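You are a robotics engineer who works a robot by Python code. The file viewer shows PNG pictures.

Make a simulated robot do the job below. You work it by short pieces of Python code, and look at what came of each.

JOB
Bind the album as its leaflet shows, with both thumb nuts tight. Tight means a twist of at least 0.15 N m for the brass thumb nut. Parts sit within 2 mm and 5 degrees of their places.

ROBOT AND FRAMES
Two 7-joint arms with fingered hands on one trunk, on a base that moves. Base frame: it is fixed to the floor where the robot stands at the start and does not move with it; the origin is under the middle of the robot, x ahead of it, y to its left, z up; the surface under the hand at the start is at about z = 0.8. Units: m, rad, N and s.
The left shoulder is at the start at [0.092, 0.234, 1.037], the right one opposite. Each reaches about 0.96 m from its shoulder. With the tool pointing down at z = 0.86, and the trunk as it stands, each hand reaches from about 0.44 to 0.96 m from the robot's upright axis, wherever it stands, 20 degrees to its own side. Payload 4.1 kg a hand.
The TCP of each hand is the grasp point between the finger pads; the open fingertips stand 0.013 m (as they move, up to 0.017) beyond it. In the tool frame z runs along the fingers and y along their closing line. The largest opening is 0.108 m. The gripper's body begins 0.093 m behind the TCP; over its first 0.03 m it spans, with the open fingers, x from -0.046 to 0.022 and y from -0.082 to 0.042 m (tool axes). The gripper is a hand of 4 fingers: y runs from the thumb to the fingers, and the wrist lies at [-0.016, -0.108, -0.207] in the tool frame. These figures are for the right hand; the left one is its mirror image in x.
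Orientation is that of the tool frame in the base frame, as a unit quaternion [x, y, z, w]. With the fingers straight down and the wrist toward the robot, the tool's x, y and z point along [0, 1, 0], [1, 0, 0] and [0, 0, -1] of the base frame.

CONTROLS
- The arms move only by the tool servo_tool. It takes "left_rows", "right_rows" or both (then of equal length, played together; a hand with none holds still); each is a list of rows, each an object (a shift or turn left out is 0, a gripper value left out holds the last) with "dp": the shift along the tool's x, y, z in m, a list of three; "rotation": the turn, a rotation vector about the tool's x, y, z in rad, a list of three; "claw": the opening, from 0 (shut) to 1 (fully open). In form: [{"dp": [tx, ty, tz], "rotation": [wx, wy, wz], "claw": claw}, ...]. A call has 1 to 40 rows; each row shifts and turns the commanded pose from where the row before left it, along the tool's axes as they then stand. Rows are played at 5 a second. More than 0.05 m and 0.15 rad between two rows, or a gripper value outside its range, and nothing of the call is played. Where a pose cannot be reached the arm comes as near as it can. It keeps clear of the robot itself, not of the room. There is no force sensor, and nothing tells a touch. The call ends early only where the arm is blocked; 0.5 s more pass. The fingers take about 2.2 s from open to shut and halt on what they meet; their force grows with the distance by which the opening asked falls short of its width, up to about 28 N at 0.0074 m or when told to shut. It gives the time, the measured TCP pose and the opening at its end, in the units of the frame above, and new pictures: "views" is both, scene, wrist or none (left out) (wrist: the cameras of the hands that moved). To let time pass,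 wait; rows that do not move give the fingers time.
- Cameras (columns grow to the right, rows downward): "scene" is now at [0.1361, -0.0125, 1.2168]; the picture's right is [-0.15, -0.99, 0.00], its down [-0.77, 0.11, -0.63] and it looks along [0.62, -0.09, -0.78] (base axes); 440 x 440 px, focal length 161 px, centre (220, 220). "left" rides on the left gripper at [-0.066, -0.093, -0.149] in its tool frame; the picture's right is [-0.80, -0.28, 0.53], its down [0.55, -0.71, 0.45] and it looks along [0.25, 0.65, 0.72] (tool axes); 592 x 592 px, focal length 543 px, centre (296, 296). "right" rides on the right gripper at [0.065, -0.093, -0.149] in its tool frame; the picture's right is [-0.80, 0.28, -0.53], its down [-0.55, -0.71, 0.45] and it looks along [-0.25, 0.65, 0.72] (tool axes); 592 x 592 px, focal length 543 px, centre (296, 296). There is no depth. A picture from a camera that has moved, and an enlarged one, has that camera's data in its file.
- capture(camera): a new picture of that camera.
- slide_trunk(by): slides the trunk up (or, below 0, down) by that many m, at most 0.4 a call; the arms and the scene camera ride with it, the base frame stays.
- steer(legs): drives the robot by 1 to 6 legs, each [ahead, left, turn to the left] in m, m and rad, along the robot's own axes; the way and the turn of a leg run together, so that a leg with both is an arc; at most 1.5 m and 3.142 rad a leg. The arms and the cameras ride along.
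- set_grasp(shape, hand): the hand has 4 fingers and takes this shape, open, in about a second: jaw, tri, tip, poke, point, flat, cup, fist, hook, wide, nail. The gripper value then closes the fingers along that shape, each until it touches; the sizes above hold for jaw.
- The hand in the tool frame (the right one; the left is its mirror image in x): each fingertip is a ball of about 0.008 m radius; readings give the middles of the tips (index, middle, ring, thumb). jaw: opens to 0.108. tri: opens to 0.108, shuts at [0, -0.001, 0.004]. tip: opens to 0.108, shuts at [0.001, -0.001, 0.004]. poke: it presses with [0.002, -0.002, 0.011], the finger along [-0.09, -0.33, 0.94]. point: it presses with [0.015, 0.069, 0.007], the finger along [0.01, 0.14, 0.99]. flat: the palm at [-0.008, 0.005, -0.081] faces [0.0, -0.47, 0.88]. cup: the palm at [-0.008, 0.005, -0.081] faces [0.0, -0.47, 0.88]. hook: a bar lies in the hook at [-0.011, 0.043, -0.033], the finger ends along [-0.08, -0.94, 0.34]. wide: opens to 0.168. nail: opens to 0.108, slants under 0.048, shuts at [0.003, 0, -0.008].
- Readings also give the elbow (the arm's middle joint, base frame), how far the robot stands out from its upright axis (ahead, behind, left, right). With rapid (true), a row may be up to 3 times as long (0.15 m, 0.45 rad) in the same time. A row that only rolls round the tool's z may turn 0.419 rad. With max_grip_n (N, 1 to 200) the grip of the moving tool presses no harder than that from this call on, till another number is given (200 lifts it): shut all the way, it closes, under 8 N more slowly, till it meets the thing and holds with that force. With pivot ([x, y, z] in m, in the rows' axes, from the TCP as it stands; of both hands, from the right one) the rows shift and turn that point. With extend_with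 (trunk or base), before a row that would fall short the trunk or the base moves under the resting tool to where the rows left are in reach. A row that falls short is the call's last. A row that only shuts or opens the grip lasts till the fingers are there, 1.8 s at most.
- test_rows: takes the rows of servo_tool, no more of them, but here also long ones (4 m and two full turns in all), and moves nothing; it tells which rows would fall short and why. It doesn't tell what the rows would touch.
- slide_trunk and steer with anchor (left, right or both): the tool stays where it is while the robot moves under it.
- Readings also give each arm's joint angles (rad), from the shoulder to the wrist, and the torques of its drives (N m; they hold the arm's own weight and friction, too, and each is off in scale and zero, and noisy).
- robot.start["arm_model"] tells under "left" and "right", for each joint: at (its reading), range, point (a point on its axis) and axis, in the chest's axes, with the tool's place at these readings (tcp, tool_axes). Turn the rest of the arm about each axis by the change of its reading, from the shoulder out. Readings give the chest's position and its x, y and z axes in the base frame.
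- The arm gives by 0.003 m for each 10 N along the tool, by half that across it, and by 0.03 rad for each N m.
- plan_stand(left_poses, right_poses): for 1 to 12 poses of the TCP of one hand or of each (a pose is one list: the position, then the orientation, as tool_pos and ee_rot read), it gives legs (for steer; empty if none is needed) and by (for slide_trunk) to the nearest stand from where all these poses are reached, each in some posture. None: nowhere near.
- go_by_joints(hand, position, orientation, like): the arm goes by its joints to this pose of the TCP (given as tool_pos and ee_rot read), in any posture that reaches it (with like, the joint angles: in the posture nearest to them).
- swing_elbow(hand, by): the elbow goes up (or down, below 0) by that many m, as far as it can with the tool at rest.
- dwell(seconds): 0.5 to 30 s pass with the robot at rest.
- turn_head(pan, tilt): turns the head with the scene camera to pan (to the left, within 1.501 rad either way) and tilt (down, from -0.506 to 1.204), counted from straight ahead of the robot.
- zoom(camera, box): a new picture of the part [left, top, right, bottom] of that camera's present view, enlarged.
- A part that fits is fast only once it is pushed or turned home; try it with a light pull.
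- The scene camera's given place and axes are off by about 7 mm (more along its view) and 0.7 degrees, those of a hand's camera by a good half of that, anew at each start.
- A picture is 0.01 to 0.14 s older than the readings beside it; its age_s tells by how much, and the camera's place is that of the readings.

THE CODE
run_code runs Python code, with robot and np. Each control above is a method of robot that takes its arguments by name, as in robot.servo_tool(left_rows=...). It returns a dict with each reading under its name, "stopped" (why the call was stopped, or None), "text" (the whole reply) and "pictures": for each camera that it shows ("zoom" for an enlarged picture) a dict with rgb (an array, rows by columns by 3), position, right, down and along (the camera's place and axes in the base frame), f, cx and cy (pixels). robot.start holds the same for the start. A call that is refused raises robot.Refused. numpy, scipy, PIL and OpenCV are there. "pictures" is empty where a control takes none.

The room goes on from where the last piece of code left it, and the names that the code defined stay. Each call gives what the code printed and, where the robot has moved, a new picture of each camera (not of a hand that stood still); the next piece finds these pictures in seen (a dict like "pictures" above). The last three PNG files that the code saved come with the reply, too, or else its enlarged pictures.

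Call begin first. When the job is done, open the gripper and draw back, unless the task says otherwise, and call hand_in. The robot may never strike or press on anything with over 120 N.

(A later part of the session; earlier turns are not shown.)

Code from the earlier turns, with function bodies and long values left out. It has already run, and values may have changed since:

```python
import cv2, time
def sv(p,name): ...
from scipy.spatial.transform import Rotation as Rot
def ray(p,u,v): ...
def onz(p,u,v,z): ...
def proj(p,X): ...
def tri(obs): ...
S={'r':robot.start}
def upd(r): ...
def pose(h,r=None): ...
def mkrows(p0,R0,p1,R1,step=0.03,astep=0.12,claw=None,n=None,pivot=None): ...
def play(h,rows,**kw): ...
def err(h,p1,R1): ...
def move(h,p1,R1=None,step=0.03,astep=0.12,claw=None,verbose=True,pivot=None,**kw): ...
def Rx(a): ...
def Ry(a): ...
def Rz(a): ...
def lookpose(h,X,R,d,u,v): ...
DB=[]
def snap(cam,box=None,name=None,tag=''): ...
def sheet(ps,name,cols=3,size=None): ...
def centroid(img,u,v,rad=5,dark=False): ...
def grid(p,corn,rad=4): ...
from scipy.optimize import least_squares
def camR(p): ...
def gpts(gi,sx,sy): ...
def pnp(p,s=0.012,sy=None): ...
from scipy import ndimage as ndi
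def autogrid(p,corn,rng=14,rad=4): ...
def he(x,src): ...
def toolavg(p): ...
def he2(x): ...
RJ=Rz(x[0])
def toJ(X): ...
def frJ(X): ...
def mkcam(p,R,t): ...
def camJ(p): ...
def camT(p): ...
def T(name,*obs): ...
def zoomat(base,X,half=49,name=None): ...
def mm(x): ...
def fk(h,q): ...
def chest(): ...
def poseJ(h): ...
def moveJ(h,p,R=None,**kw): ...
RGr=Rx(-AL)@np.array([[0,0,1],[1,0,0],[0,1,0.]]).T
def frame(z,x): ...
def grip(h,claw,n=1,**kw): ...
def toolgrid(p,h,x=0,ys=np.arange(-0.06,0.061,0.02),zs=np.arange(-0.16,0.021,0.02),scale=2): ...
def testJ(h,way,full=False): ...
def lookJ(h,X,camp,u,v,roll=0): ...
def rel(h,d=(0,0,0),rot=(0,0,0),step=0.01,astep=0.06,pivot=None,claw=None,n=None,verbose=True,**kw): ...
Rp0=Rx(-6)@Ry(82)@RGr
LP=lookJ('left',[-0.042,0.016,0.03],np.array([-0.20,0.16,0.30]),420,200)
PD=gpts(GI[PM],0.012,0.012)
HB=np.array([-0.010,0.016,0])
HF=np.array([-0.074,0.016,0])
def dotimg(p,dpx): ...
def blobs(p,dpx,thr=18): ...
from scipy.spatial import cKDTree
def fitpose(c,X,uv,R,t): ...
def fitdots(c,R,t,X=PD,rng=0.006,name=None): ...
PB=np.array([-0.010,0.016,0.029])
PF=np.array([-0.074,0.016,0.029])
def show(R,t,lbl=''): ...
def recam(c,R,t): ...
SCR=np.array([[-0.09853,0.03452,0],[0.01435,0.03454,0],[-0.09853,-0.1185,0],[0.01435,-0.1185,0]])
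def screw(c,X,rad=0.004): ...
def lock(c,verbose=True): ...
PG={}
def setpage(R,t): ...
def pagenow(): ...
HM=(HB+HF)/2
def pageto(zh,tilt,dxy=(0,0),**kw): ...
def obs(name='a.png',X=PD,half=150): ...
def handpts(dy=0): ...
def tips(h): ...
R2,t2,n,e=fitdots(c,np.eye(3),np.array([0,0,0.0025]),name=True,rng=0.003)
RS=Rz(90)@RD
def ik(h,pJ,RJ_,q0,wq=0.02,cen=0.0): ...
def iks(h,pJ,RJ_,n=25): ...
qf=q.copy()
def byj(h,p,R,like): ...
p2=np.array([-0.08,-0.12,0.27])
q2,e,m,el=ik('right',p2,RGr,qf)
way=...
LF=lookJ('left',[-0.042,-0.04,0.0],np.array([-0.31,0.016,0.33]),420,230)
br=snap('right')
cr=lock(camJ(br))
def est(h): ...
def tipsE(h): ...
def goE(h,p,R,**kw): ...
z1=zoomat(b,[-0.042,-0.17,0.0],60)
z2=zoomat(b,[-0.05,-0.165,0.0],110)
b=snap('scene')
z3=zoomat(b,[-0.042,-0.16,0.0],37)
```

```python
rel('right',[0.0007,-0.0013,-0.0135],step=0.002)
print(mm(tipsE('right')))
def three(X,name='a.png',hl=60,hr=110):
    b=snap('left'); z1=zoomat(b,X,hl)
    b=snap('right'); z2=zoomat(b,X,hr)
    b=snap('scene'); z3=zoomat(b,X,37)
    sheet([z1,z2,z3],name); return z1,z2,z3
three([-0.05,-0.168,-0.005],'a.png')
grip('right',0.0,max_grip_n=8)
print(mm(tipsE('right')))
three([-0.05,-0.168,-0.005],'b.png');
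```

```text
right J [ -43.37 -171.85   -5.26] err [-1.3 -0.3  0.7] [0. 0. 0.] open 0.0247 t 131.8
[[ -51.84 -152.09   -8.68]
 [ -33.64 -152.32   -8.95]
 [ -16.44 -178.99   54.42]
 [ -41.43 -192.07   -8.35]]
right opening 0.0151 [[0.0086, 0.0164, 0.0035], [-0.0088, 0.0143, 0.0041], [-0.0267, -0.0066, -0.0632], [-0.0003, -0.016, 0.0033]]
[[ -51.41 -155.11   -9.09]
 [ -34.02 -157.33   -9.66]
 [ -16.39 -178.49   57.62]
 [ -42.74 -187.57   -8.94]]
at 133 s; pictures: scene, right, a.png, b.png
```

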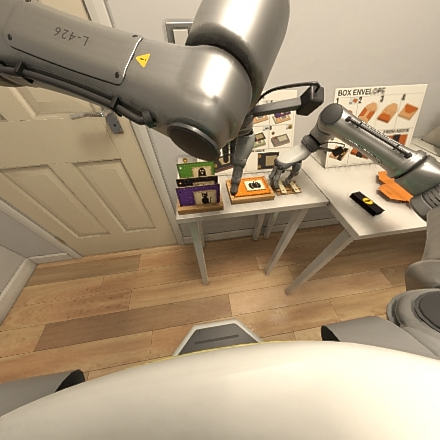

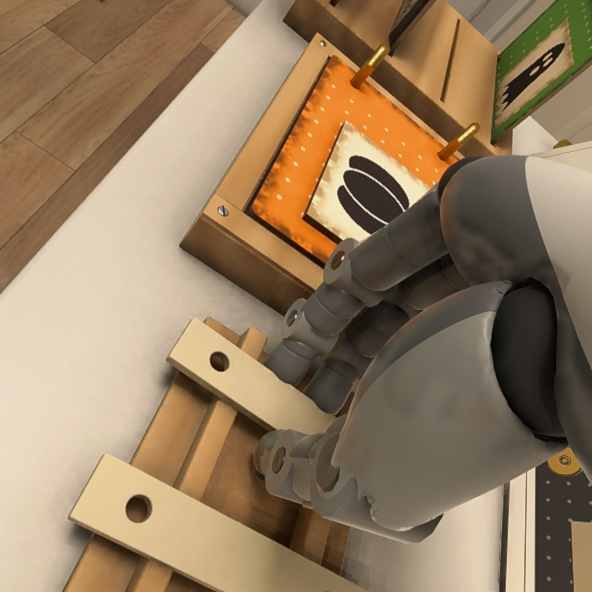

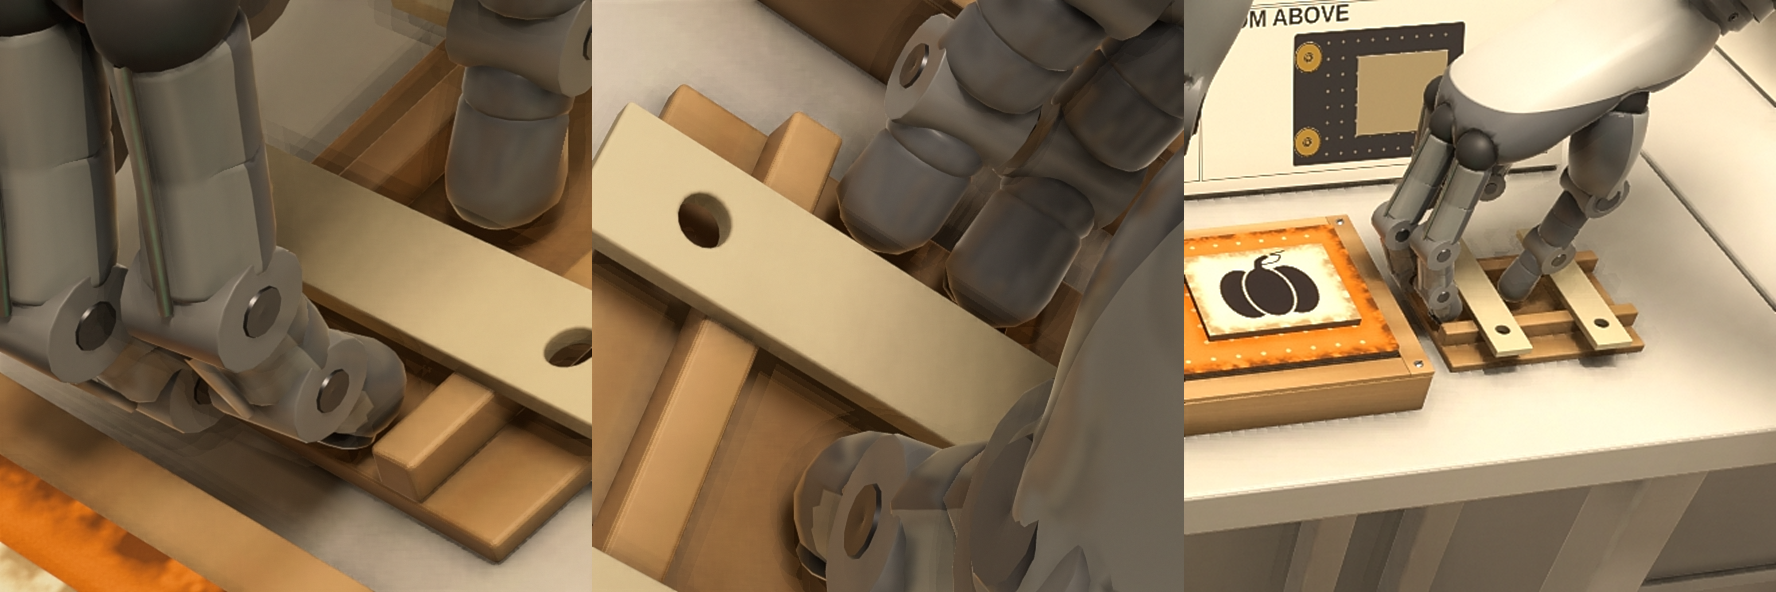

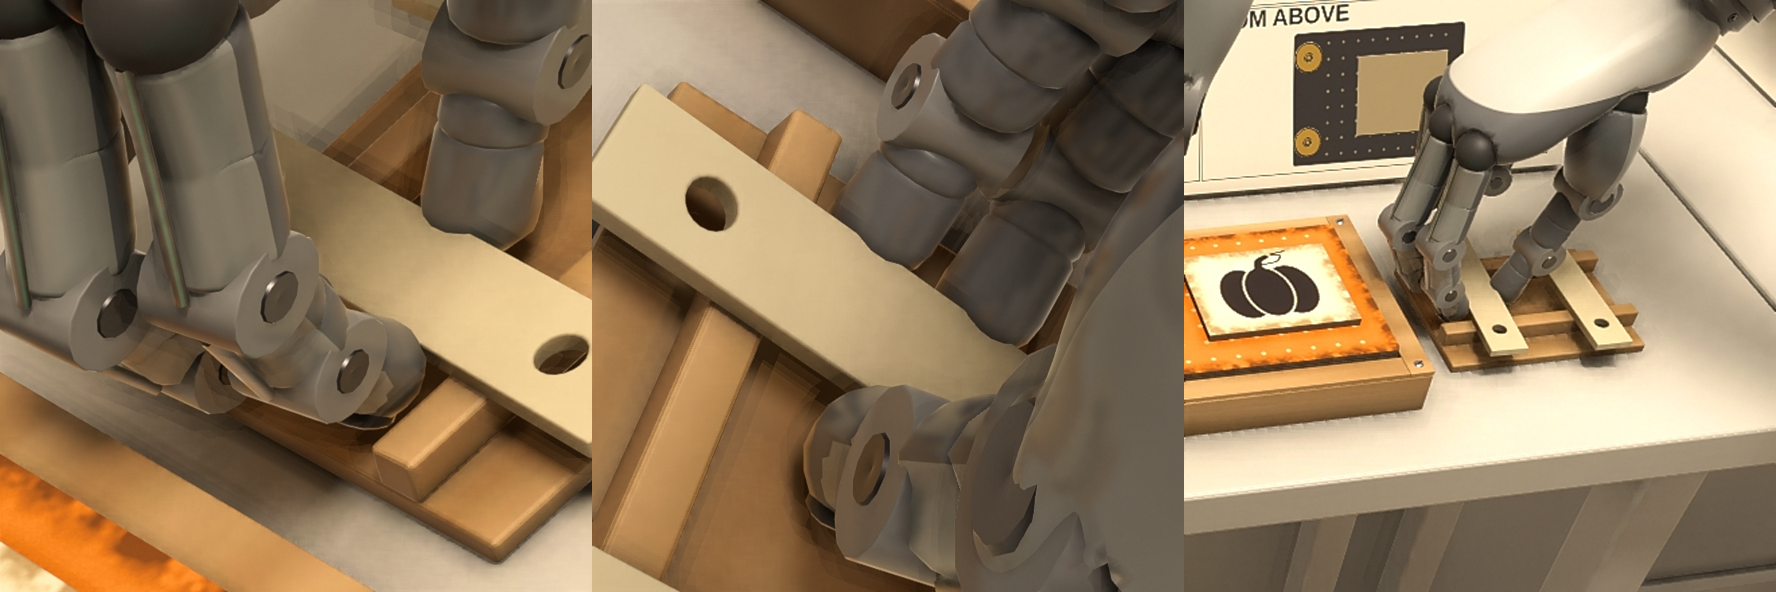

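```python
rel('right',[0,0,0.02],step=0.004); rel('right',[0,0,0.04],step=0.01)
print(S['r']['right_fingertips'])
a=snap('right')
goE('right',[-0.0425,0.016,0.052],RS,step=0.015)
print(S['r']['right_fingertips'])
Z=three([-0.05,0.016,0.04],'a.png',hl=80,hr=130)
```

```text
right J [ -40.51 -173.53   15.04] err [ 2.8 -1.9  0.4] [0. 0. 0.] open 0.0157 t 134.8
right J [ -41.44 -172.36   56.34] err [-0.9  1.2  1.3] [0. 0. 0.] open 0.0148 t 136.3
[[0.0095, 0.0156, 0.0044], [-0.01, 0.0138, 0.0038], [-0.0265, -0.0046, -0.0713], [-0.0003, -0.016, 0.0033]]
right J [-41.32  14.04  51.54] err [ 0.3 -2.  -1.1] [ 0.03 -0.03  0.09] open 0.0158 t 139.4
[[0.0095, 0.0156, 0.0044], [-0.0089, 0.0136, 0.0042], [-0.0265, -0.0046, -0.0713], [0.0004, -0.0158, 0.003]]
at 139 s; pictures: scene, right, a.png
```

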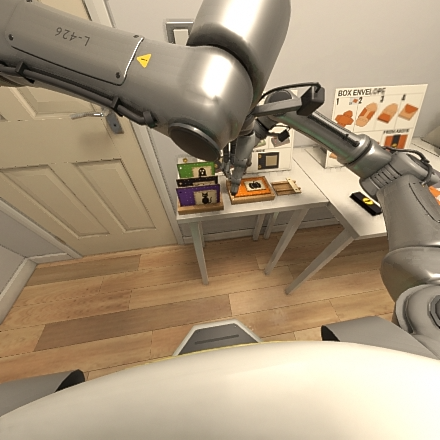

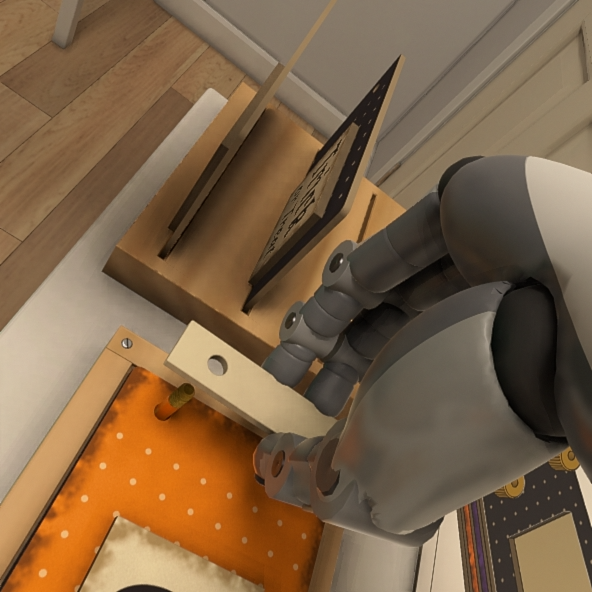

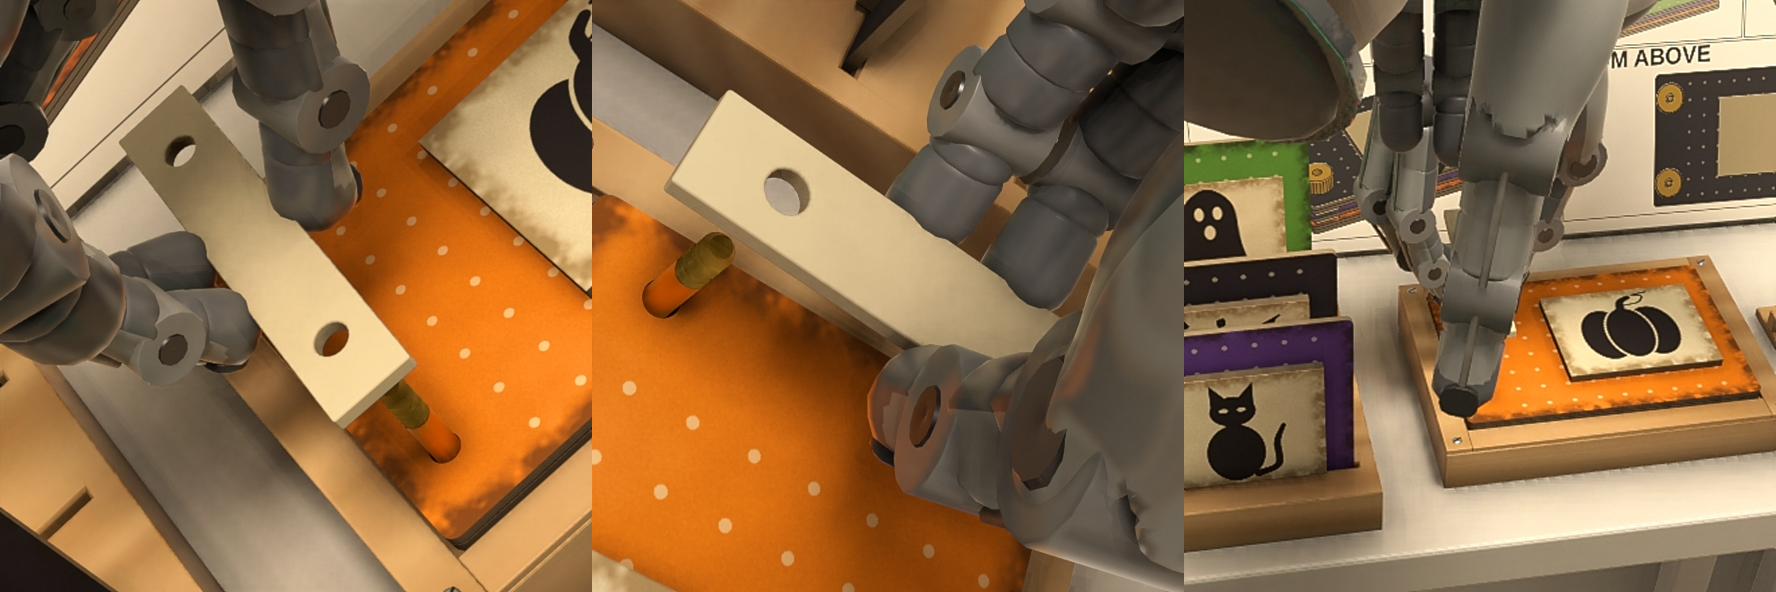

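```python
TOP={'R':R2,'t':t2}
def lock2(c,verbose=True,X=None):
    "correct a camera by the screws and the dots of the top page"
    o=[(Xs,screw(c,Xs)) for Xs in SCR[:2]]; o=[(a,u) for a,u in o if u is not None]
    XD=(PD if X is None else X)@TOP['R'].T+TOP['t']; s=c['f']/np.linalg.norm(XD.mean(0)-c['position'])
    B=blobs(c,0.0024*s); Rc=np.array([c['right'],c['down'],c['along']]).T
    mk=lambda x:mkcam(c,Rot.from_rotvec(x[:3]).as_matrix()@Rc,c['position']+x[3:]); x=np.zeros(6)
    for tol in (0.002,0.0008,0.0004):
        Xs=[a for a,b in o];uv=[b for a,b in o]
        if len(B):
            d,i=cKDTree(B).query(proj(mk(x),XD)); ok=d<tol*s; Xs+=list(XD[ok]); uv+=list(B[i[ok]])
        if not Xs: print('no lock'); return c
        Xs=np.array(Xs);uv=np.array(uv)
        so=least_squares(lambda x:np.r_[(proj(mk(x),Xs)-uv).ravel()/s/0.00012,x[:3]/0.0012,x[3:]/0.0006],x,x_scale=1e-3,loss='soft_l1',f_scale=2); x=so.x
    if verbose: print(c['cam'],'lock pts',len(Xs),'corr',mm(x[3:]),'rms',np.round(so.fun[:-6].std()*0.12,2))
    return mk(x)
def circ(cn,r,n=40):
    a=np.linspace(0,2*np.pi,n,endpoint=False); return np.array(cn)+r*np.c_[np.cos(a),np.sin(a),0*a],np.c_[-np.sin(a),np.cos(a),0*a]
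def seg(a,b,n):
    a,b=np.array(a,float),np.array(b,float); return a+(b-a)*np.linspace(0.05,0.95,n)[:,None],np.tile((b-a)/np.linalg.norm(b-a),(n,1))
def model(parts): return np.vstack([p[0] for p in parts]),np.vstack([p[1] for p in parts])
sx0,sx1,sy0,sy1=0.0049,-0.0889,0.0249,0.0071
SPM=model([circ(HB,0.0036),circ(HF,0.0036),seg([sx0,sy0,0],[sx1,sy0,0],30),seg([sx0,sy1,0],[sx1,sy1,0],30),seg([sx0,sy0,0],[sx0,sy1,0],10),seg([sx1,sy0,0],[sx1,sy1,0],10)])
def edgefit(cs,M,R,t,rngs=(0.0008,0.0005,0.0003),prior=(0.05,0.003),thr=4,piv=HM):
    X,Tn=M; R0_,t0_=R,t; pv=R@piv+t
    def mk(x): dR=Rot.from_rotvec(x[:3]).as_matrix(); return dR@R0_,dR@(t0_-pv)+pv+x[3:]
    x=np.zeros(6); ims=[cv2.GaussianBlur(c['rgb'].astype(np.float32),(0,0),0.8) for c in cs]
    for rg in rngs:
        R,t=mk(x); data=[]
        for c,im in zip(cs,ims):
            W=X@R.T+t; q=proj(c,W); tn=proj(c,W+Tn@R.T*1e-4)-q; tn/=np.linalg.norm(tn,axis=1)[:,None]; nn=np.c_[-tn[:,1],tn[:,0]]
            s=c['f']/np.linalg.norm(pv-c['position']); k=np.arange(-rg*s-1,rg*s+1.01,0.25)
            P=q[:,None]+nn[:,None]*k[None,:,None]
            v=np.stack([ndi.map_coordinates(im[...,ch],[P[...,1]-.5,P[...,0]-.5],order=1,mode='nearest') for ch in range(3)],-1)
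            g=np.linalg.norm(v[:,4:]-v[:,:-4],axis=2); j=g.argmax(1); gm=g.max(1)
            ok=(gm>thr)&(j>0)&(j<g.shape[1]-1)&(q.min(1)>3)&(q.max(1)<im.shape[0]-3)
            data.append((c,ok,q+nn*k[j+2][:,None],nn,s))
        def f(x):
            R,t=mk(x); return np.concatenate([((proj(c,X[ok]@R.T+t)-u[ok])*nn[ok]).sum(1)/s/0.0001 for c,ok,u,nn,s in data]+[x[:3]/prior[0],x[3:]/prior[1]])
        so=least_squares(f,x,loss='cauchy',x_scale=[.01]*3+[.001]*3); x=so.x
    R,t=mk(x)
    for c in cs:
        im=c['rgb'].copy()
        for u,v in proj(c,X@R.T+t):
            if abs(u)<2000 and abs(v)<2000: cv2.circle(im,(int(u),int(v)),1,(255,0,0),-1)
        for H in (PB,PF): u,v=proj(c,H); cv2.drawMarker(im,(int(u),int(v)),(0,255,255),cv2.MARKER_TILTED_CROSS,12,1)
        c['dbg']=im
    return R,t,[int(d[1].sum()) for d in data],np.median(np.abs(so.fun))*0.1
def ptfit(obs_,R,t):
    f=lambda x:np.concatenate([(proj(c,Rot.from_rotvec(x[:3]).as_matrix()@R@(np.array(X)-HM)+R@HM+t+x[3:])-uv) for c,X,uv in obs_]+[x[:3]*3])
    s=least_squares(f,np.zeros(6),x_scale=[.01]*3+[.001]*3); R1=Rot.from_rotvec(s.x[:3]).as_matrix()@R
    return R1,R@HM+t+s.x[3:]-R1@HM,s.fun.round(1)
cl=lock2(camJ(Z[0]));cr=lock2(camJ(Z[1]))
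R,t,e=ptfit([(cl,HB,(180.5,151)),(cl,HF,(331.5,339)),(cl,[sx0,sy0,0],(120,142)),(cl,[sx0,sy1,0],(182,86)),(cl,[sx1,sy0,0],(335,418)),(cl,[sx1,sy1,0],(411,358)),(cr,HF,(786.5-592,192)),(cr,[sx1,sy0,0],(730-592,90)),(cr,[sx1,sy1,0],(668-592,181))],np.eye(3),np.array([0,0,0.05]))
show(R,t,'points');print(e)
R,t,n,e=edgefit([cl,cr],SPM,R,t); show(R,t,'edges'); print(n,e)
setpage(R,t); sheet([cl['dbg'],cr['dbg']],'a.png')
```

```text
left lock pts 18 corr [-0.18  0.56  0.23] rms 0.02
right lock pts 12 corr [0.29 0.76 1.04] rms 0.08
points HB [-9.34 13.99 50.86] HF [-73.26  17.21  50.73] rpy [ 1.15 -0.11 -2.88]
[ 0.9  0.7  1.  -0.4 -1.8 -0.2  1.2 -0.6 -0.9  2.7  1.  -1.8  0.3  0.5 -0.6 -1.6  1.5  0.8  0.1 -0.  -0.2]
edges HB [-9.28 14.08 51.11] HF [-73.19  17.42  50.61] rpy [-0.39 -0.45 -2.99]
[154, 82] 0.04181784514112287
at 139 s; pictures: a.png
```

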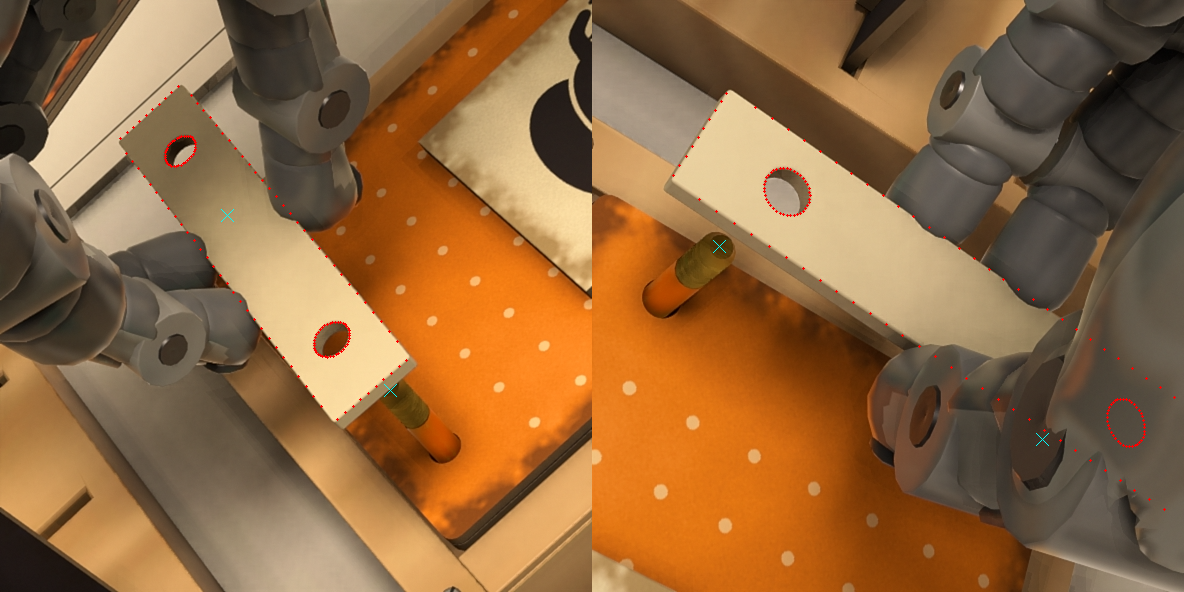

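```python
def obsS(name='a.png'):
    R,t=PG['RJ'],PG['tJ']; X=R@HM+t+[-0.008,0,-0.008]
    b=snap('left'); z1=zoomat(b,X,80); b=snap('right'); z2=zoomat(b,X,130)
    cl=lock2(camJ(z1));cr=lock2(camJ(z2))
    R,t,n,e=edgefit([cl,cr],SPM,R,t,rngs=(0.0016,0.0012,0.0008,0.0005,0.0003)); show(R,t,'spacer'); print(n,round(e,3))
    setpage(R,t); sheet([cl['dbg'],cr['dbg']],name)
pageto(0.0355,0,step=0.003)
obsS()
```

```text
right J [-44.13  13.96  36.04] err [-2.1 -0.3 -0.1] [-0.12 -0.02  0.25] open 0.0158 t 141.1
left lock pts 14 corr [-0.62  0.22  0.35] rms 0.63
right lock pts 13 corr [1.08 0.62 0.56] rms 0.03
spacer HB [-11.49  14.95  35.24] HF [-75.49  14.78  34.86] rpy [-0.79 -0.34  0.16]
[152, 85] 0.051
at 141 s; pictures: scene, right, a.png
```

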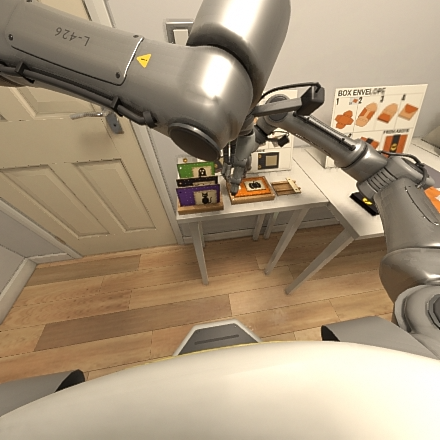

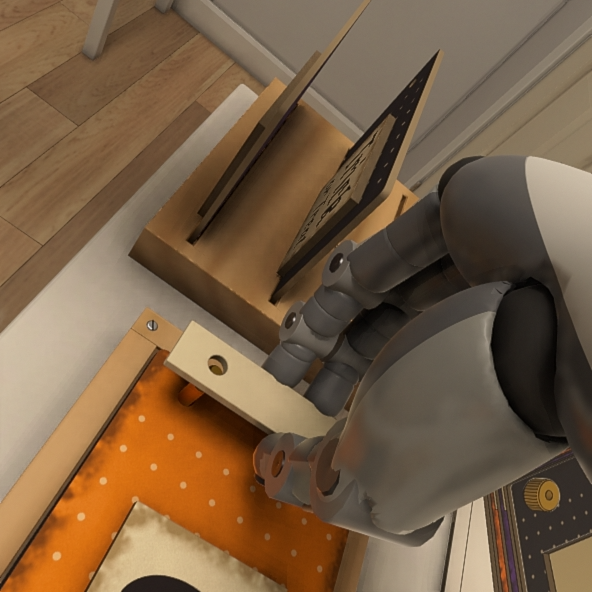

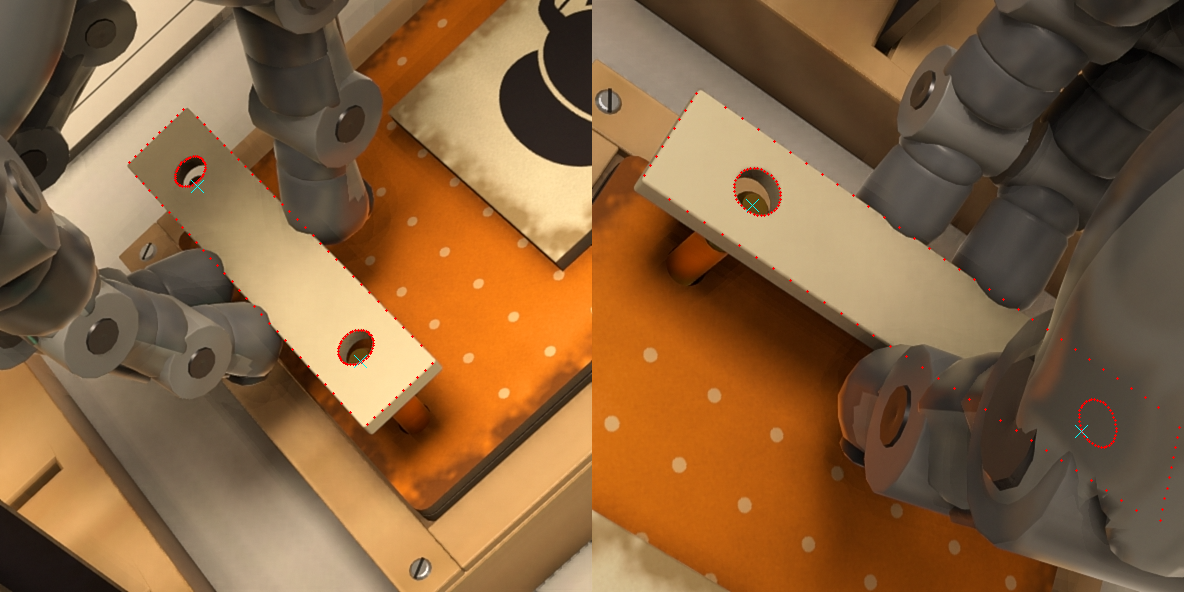

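```python
pageto(0.0342,0,step=0.001)
obsS()
```

```text
right J [-41.45  16.66  34.94] err [ 1.2  1.6 -0.2] [ 0.04 -0.07 -0.3 ] open 0.0158 t 142.2
left lock pts 15 corr [-0.59  0.16  0.22] rms 0.58
right lock pts 14 corr [ 0.09 -0.33  0.23] rms 0.04
spacer HB [-9.77 15.47 33.88] HF [-73.77  15.75  34.1 ] rpy [-0.    0.2  -0.25]
[152, 86] 0.05
at 142 s; pictures: scene, a.png
```

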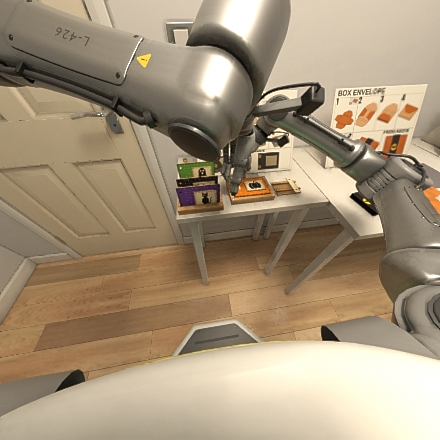

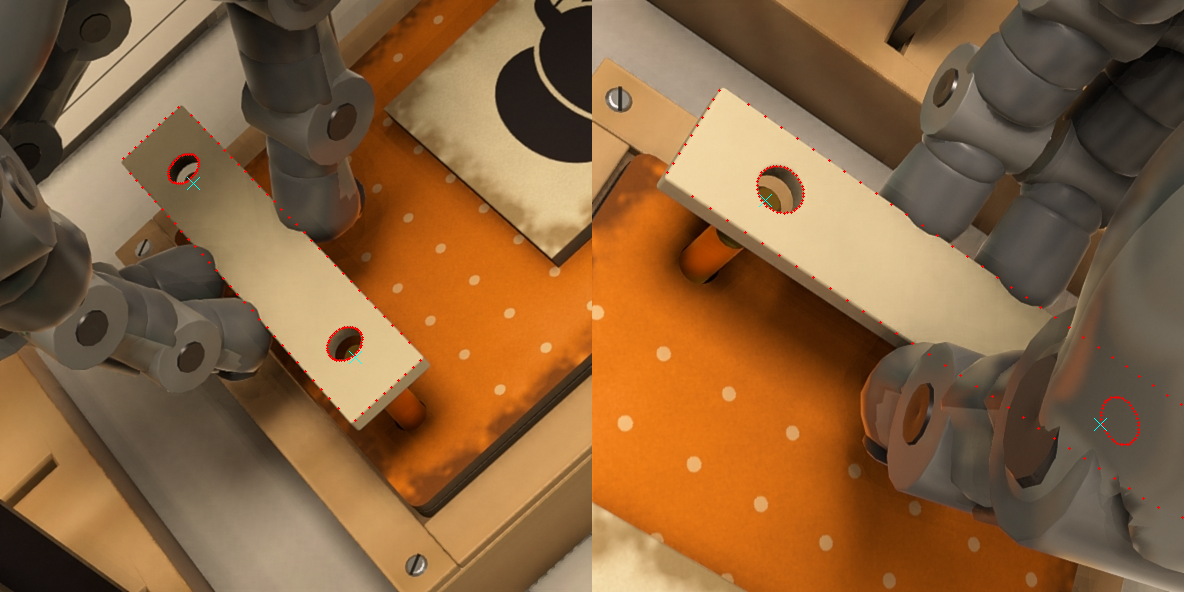

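```python
pageto(0.025,0,step=0.001)
obsS()
```

```text
right J [-41.3   17.24  27.04] err [0.4 0.2 1.1] [0.02 0.42 0.23] open 0.0158 t 144.5
left lock pts 16 corr [-0.25  0.23  0.43] rms 0.04
right lock pts 13 corr [ 0.82 -0.16 -0.28] rms 0.05
spacer HB [-9.13 16.48 25.2 ] HF [-73.13  16.44  25.34] rpy [0.27 0.13 0.03]
[133, 78] 0.052
at 144 s; pictures: scene, right, a.png
```

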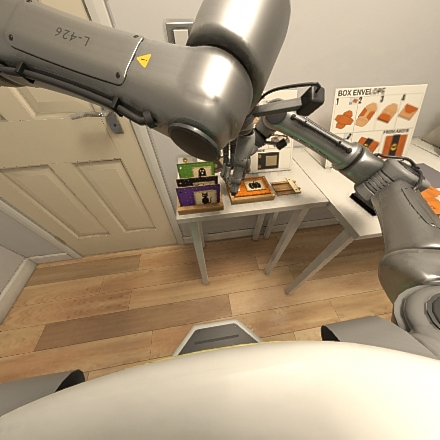

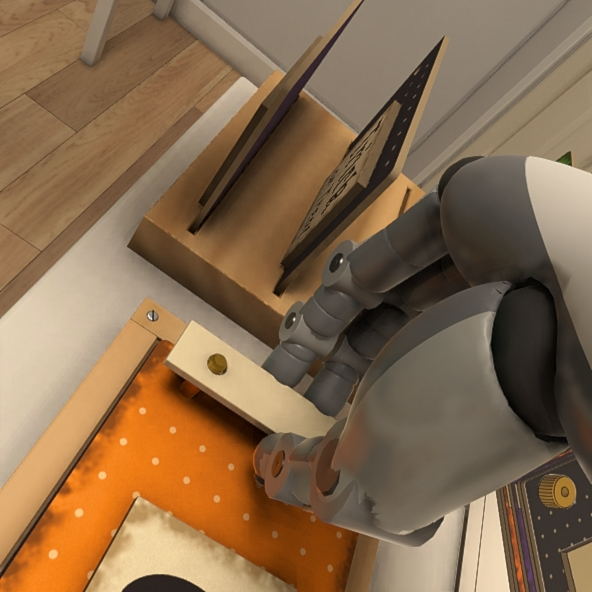

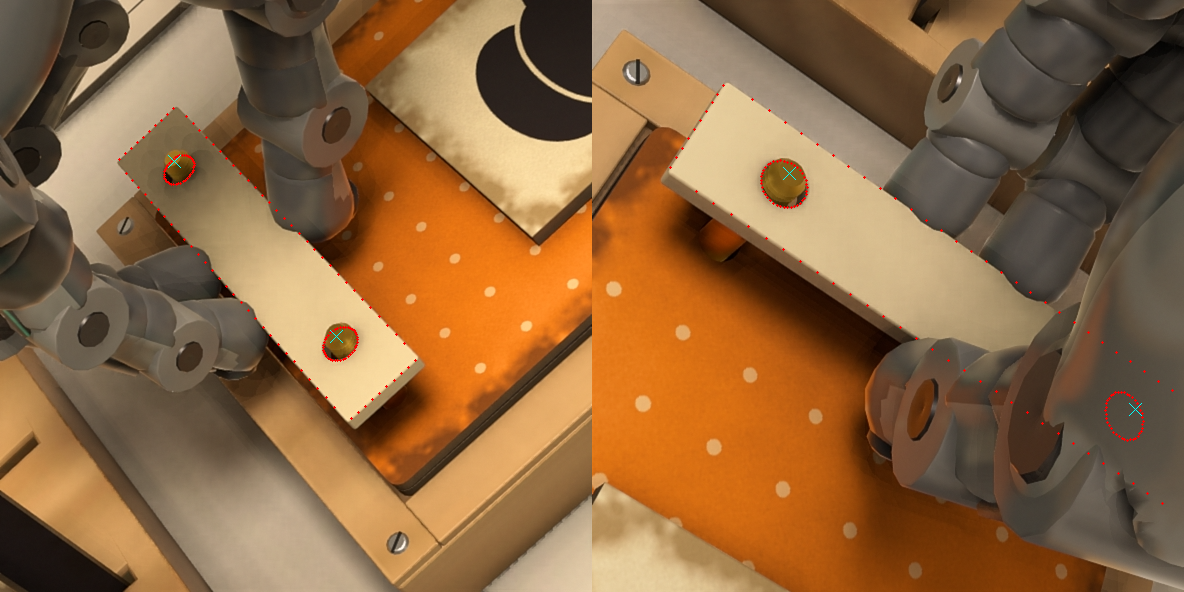

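```python
pageto(0.0138,0,step=0.0015)
print(mm(tipsE('right')))
grip('right',0.23)
three([-0.05,0.016,0.01],'a.png',hl=80,hr=130)
rel('right',[0,-0.002,0.04],step=0.008)
rel('right',[0,-0.08,0.07],step=0.02)
three([-0.042,0.0,0.01],'b.png',hl=100,hr=130);
```

```text
right J [-42.83  17.34  14.94] err [-0.7  0.5 -0.6] [-0.35 -0.39  0.15] open 0.0163 t 146.6
[[-53.27  32.16  11.29]
 [-34.78  31.25  11.35]
 [-15.58  13.48  86.56]
 [-42.32   1.34  12.35]]
right opening 0.0248 [[0.0097, 0.0191, 0.0038], [-0.0089, 0.0179, 0.0042], [-0.0265, -0.0046, -0.0713], [-0.0008, -0.0196, 0.002]]
right J [-42.65  12.53  53.54] err [ 0.4 -3.2 -1.2] [0. 0. 0.] open 0.0249 t 149.7
right J [-43.18 -66.95 124.24] err [-0.5  0.5  0.7] [ 0.11 -0.01 -0.  ] open 0.0249 t 151.5
at 151 s; pictures: scene, right, a.png, b.png
```

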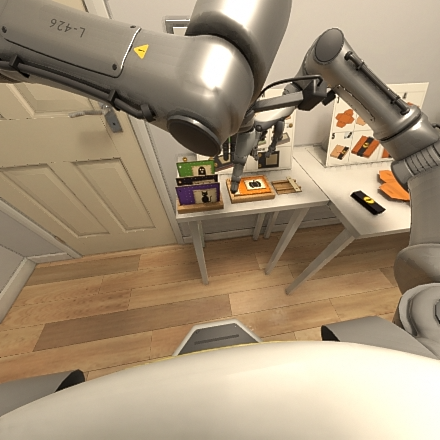

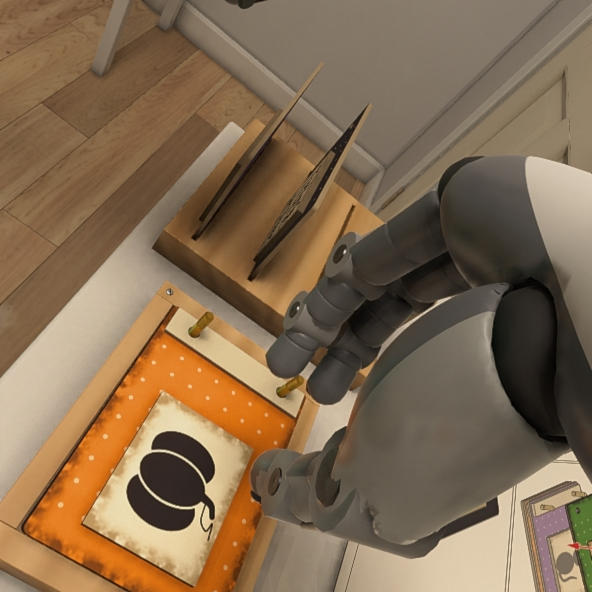

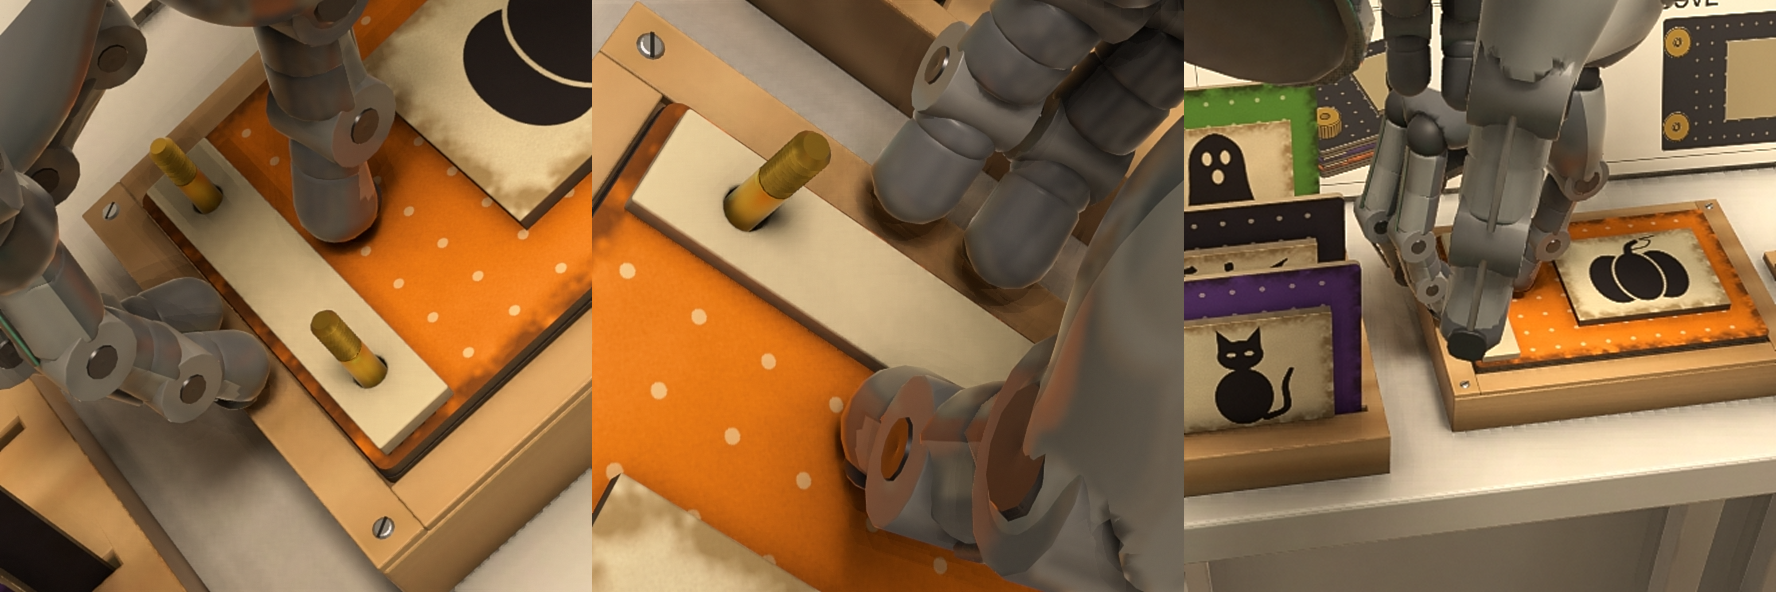

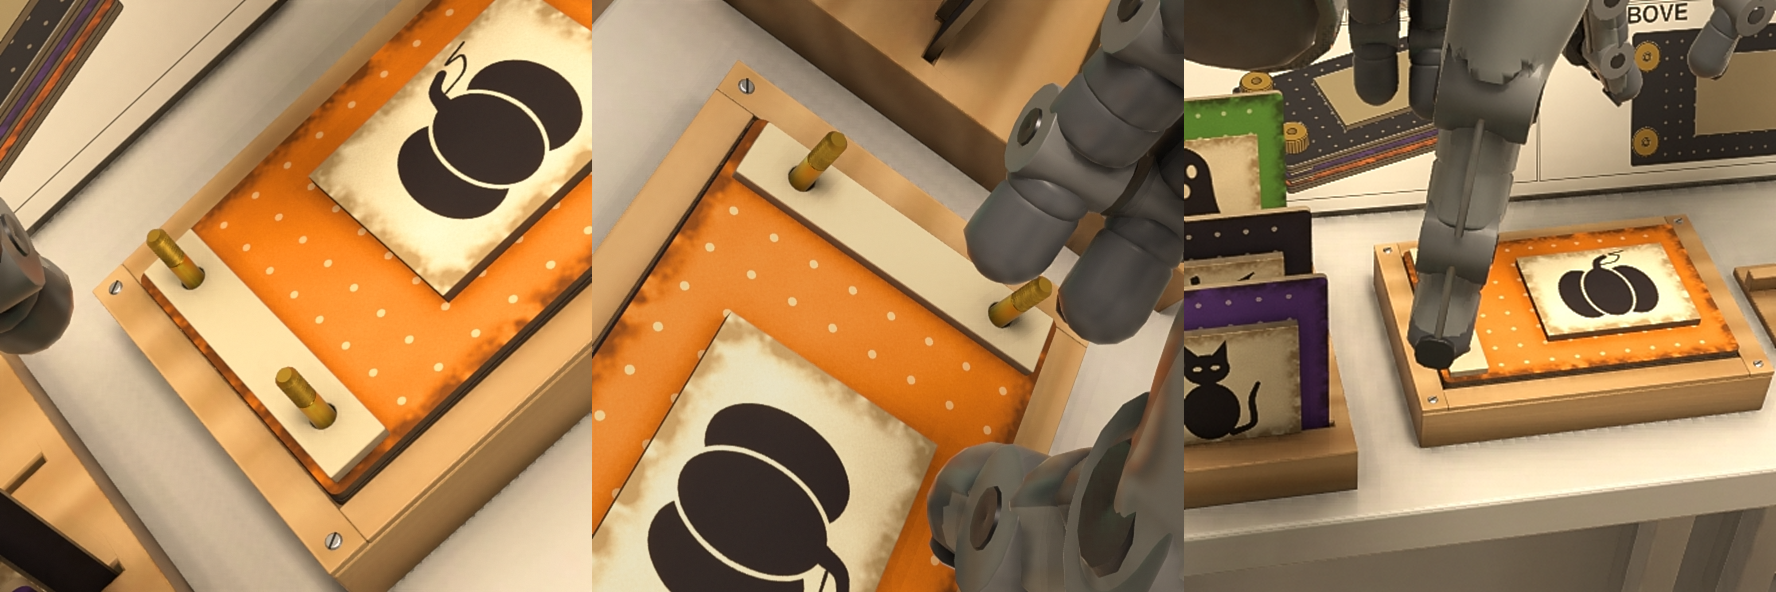

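```python
moveJ('left',[-0.2,0.25,0.22],LP[1])
def LOat(x): return lookJ('left',[x,0.09,0.06],np.array([x,0.30,0.34]),400,200)
G_pu=np.array([-0.1092,0.1,0.052]); pre=G_pu-RGr[:,2]*0.05
way=[([-0.08,-0.05,0.16],RGr),(pre+[0,0,0.04],RGr),(pre,RGr),(G_pu,RGr),(G_pu+[0,0,0.12],RGr),([-0.04,-0.09,0.18],RGr),([-0.03,-0.095,0.14],Rp0),([-0.02,-0.098,0.05],Rp0),([-0.02,-0.12,0.035],Rx(-36)@Rp0)]
ok=testJ('right',way)
if ok:
    upd(robot.set_grasp(shape='jaw',hand='right'))
    moveJ('right',*way[0],claw=0.14,max_grip_n=200); moveJ('right',*way[1]); goE('right',*way[2],step=0.012)
    print(S['r']['right_joint angles'],toJ(S['r']['right_elbow']))
    if testJ('left',[LOat(-0.109)]): moveJ('left',*LOat(-0.109))
    b=snap('left'); zoomat(b,[-0.109,0.075,0.06],80,'a.png'); print(mm(tipsE('right')))
```

```text
left at [0.2966 0.074  1.0437] err mm [-0.8  2.1 -1.3] deg [-0.37 -0.06 -0.04] open 0.1079 t 153.4
[4, 5, 6, 7, 8, 10, 13, 14, 16] every row is in reach
right at [ 0.4911 -0.1891  0.9857] err mm [ 1.3 -1.4  0.7] deg [0.12 0.17 0.05] open 0.0141 t 158.2
right at [ 0.4345 -0.0926  0.9345] err mm [-0.8  2.9  0.4] deg [ 0.01  0.14 -0.06] open 0.0141 t 159.8
right J [-107.98   52.67   68.74] err [ 0.6 -1.5 -0.6] [ 0.01 -0.45  0.13] open 0.0141 t 161.0
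[0.513, 1.164, -0.71, 2.382, 0.607, -0.456, 1.974] [-0.4247 -0.4081  0.0678]
[2] every row is in reach
left at [0.4532 0.0845 1.0038] err mm [ 0.4 -0.4  0. ] deg [ 0.11  0.12 -0.18] open 0.1079 t 163.1
[[ -93.43   59.92   75.95]
 [ -93.81   52.47   58.12]
 [ -92.21   42.9    42.67]
 [-124.48   54.8    68.26]]
at 163 s; pictures: scene, right, left, a.png
```

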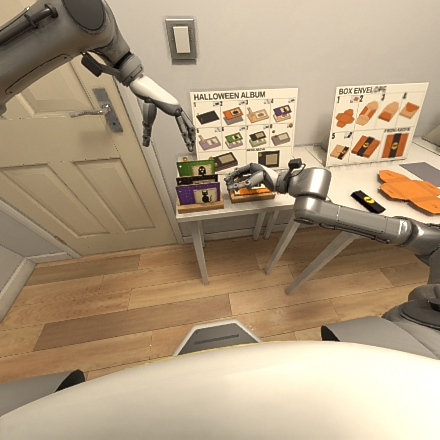

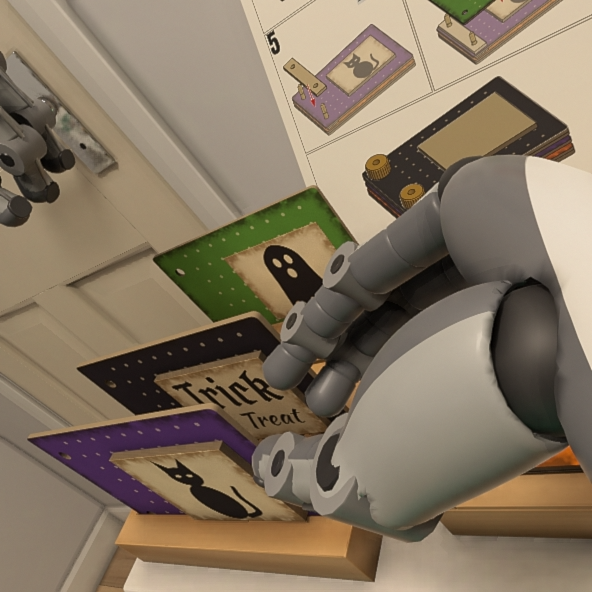

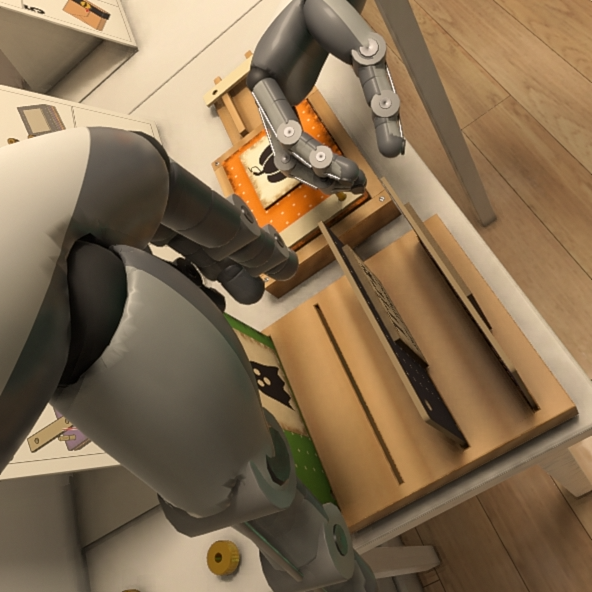

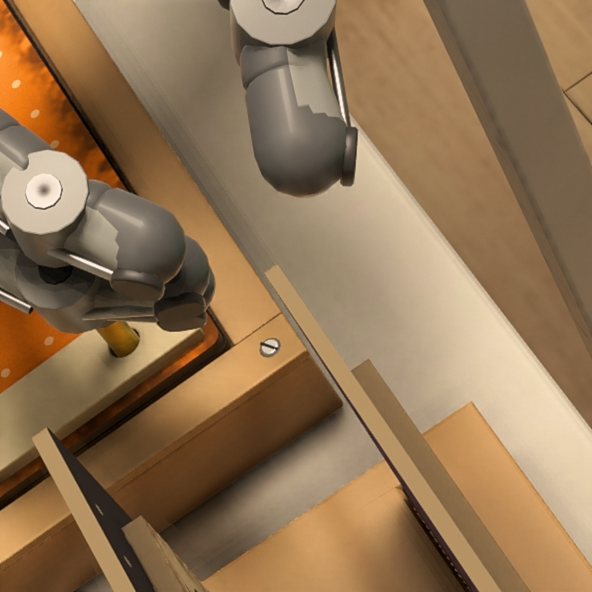

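```python
rel('right',RGr[:,2]*0.03+[-0.0005,0,0],step=0.008)
goE('right',G_pu+[0,0,0.001],RGr,step=0.005)
b=snap('left'); z1=zoomat(b,[-0.109,0.085,0.06],80); print(mm(tipsE('right')),toJ(S['r']['right_elbow']))
b=snap('scene'); z2=zoomat(b,[-0.1,0.05,0.04],37)
sheet([z1,z2],'a.png')
```

```text
right J [-108.72   81.72   58.04] err [-0.4  1.4 -0.7] [0. 0. 0.] open 0.0141 t 164.4
right J [-109.1    99.91   53.64] err [ 0.1 -0.3  1.2] [ 0.15  0.4  -0.41] open 0.0141 t 165.6
[[ -94.    107.22   59.83]
 [ -94.65   99.83   41.98]
 [ -93.3    90.3    26.48]
 [-125.17  102.39   52.47]] [-0.4016 -0.3757  0.0194]
at 166 s; pictures: scene, right, a.png
```

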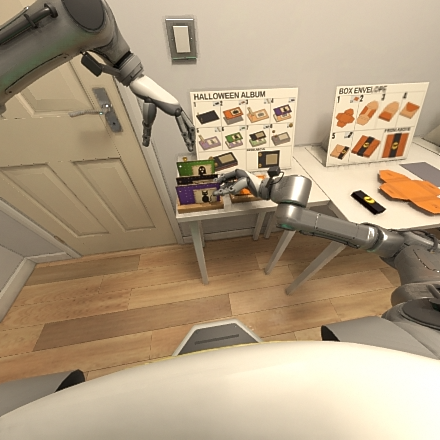

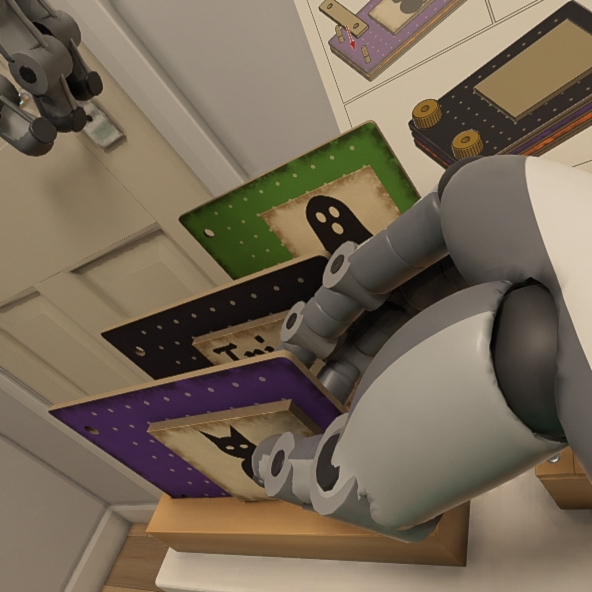

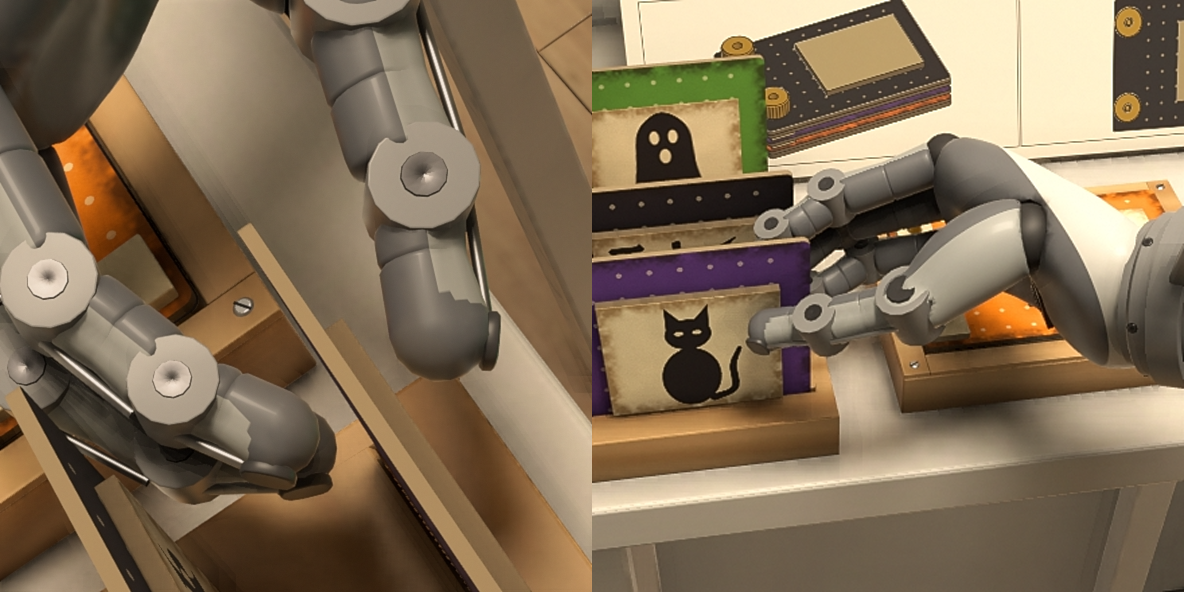

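```python
s0=camJ(DB[2])
print('table2 corner',mm(onz(s0,358,237,-0.024)),mm(onz(s0,432,227,-0.024)),mm(onz(s0,328,199,-0.024)))
grip('right',0.0)
rel('right',[0,0,0.03],step=0.004)
print(S['r']['right_fingertips'])
z2=snap('left'); z3=snap('right')
sheet([z2,z3],'a.png')
```

```text
table2 corner [-306.25 -320.21  -24.  ] [-308.36 -583.26  -24.  ] [-131.92 -328.18  -24.  ]
right opening 0.0005 [[0.0091, 0.0074, 0.0039], [-0.0099, 0.008, 0.0042], [-0.0281, 0.0071, 0.0014], [0.0004, -0.0095, 0.0032]]
right J [-108.87   99.23   82.14] err [-0.4 -1.  -1.3] [0. 0. 0.] open 0.0 t 168.8
[[0.0092, 0.008, 0.0051], [-0.0099, 0.008, 0.0042], [-0.0283, 0.0073, -0.0002], [0.0008, -0.0098, 0.0035]]
at 169 s; pictures: scene, right, a.png
```

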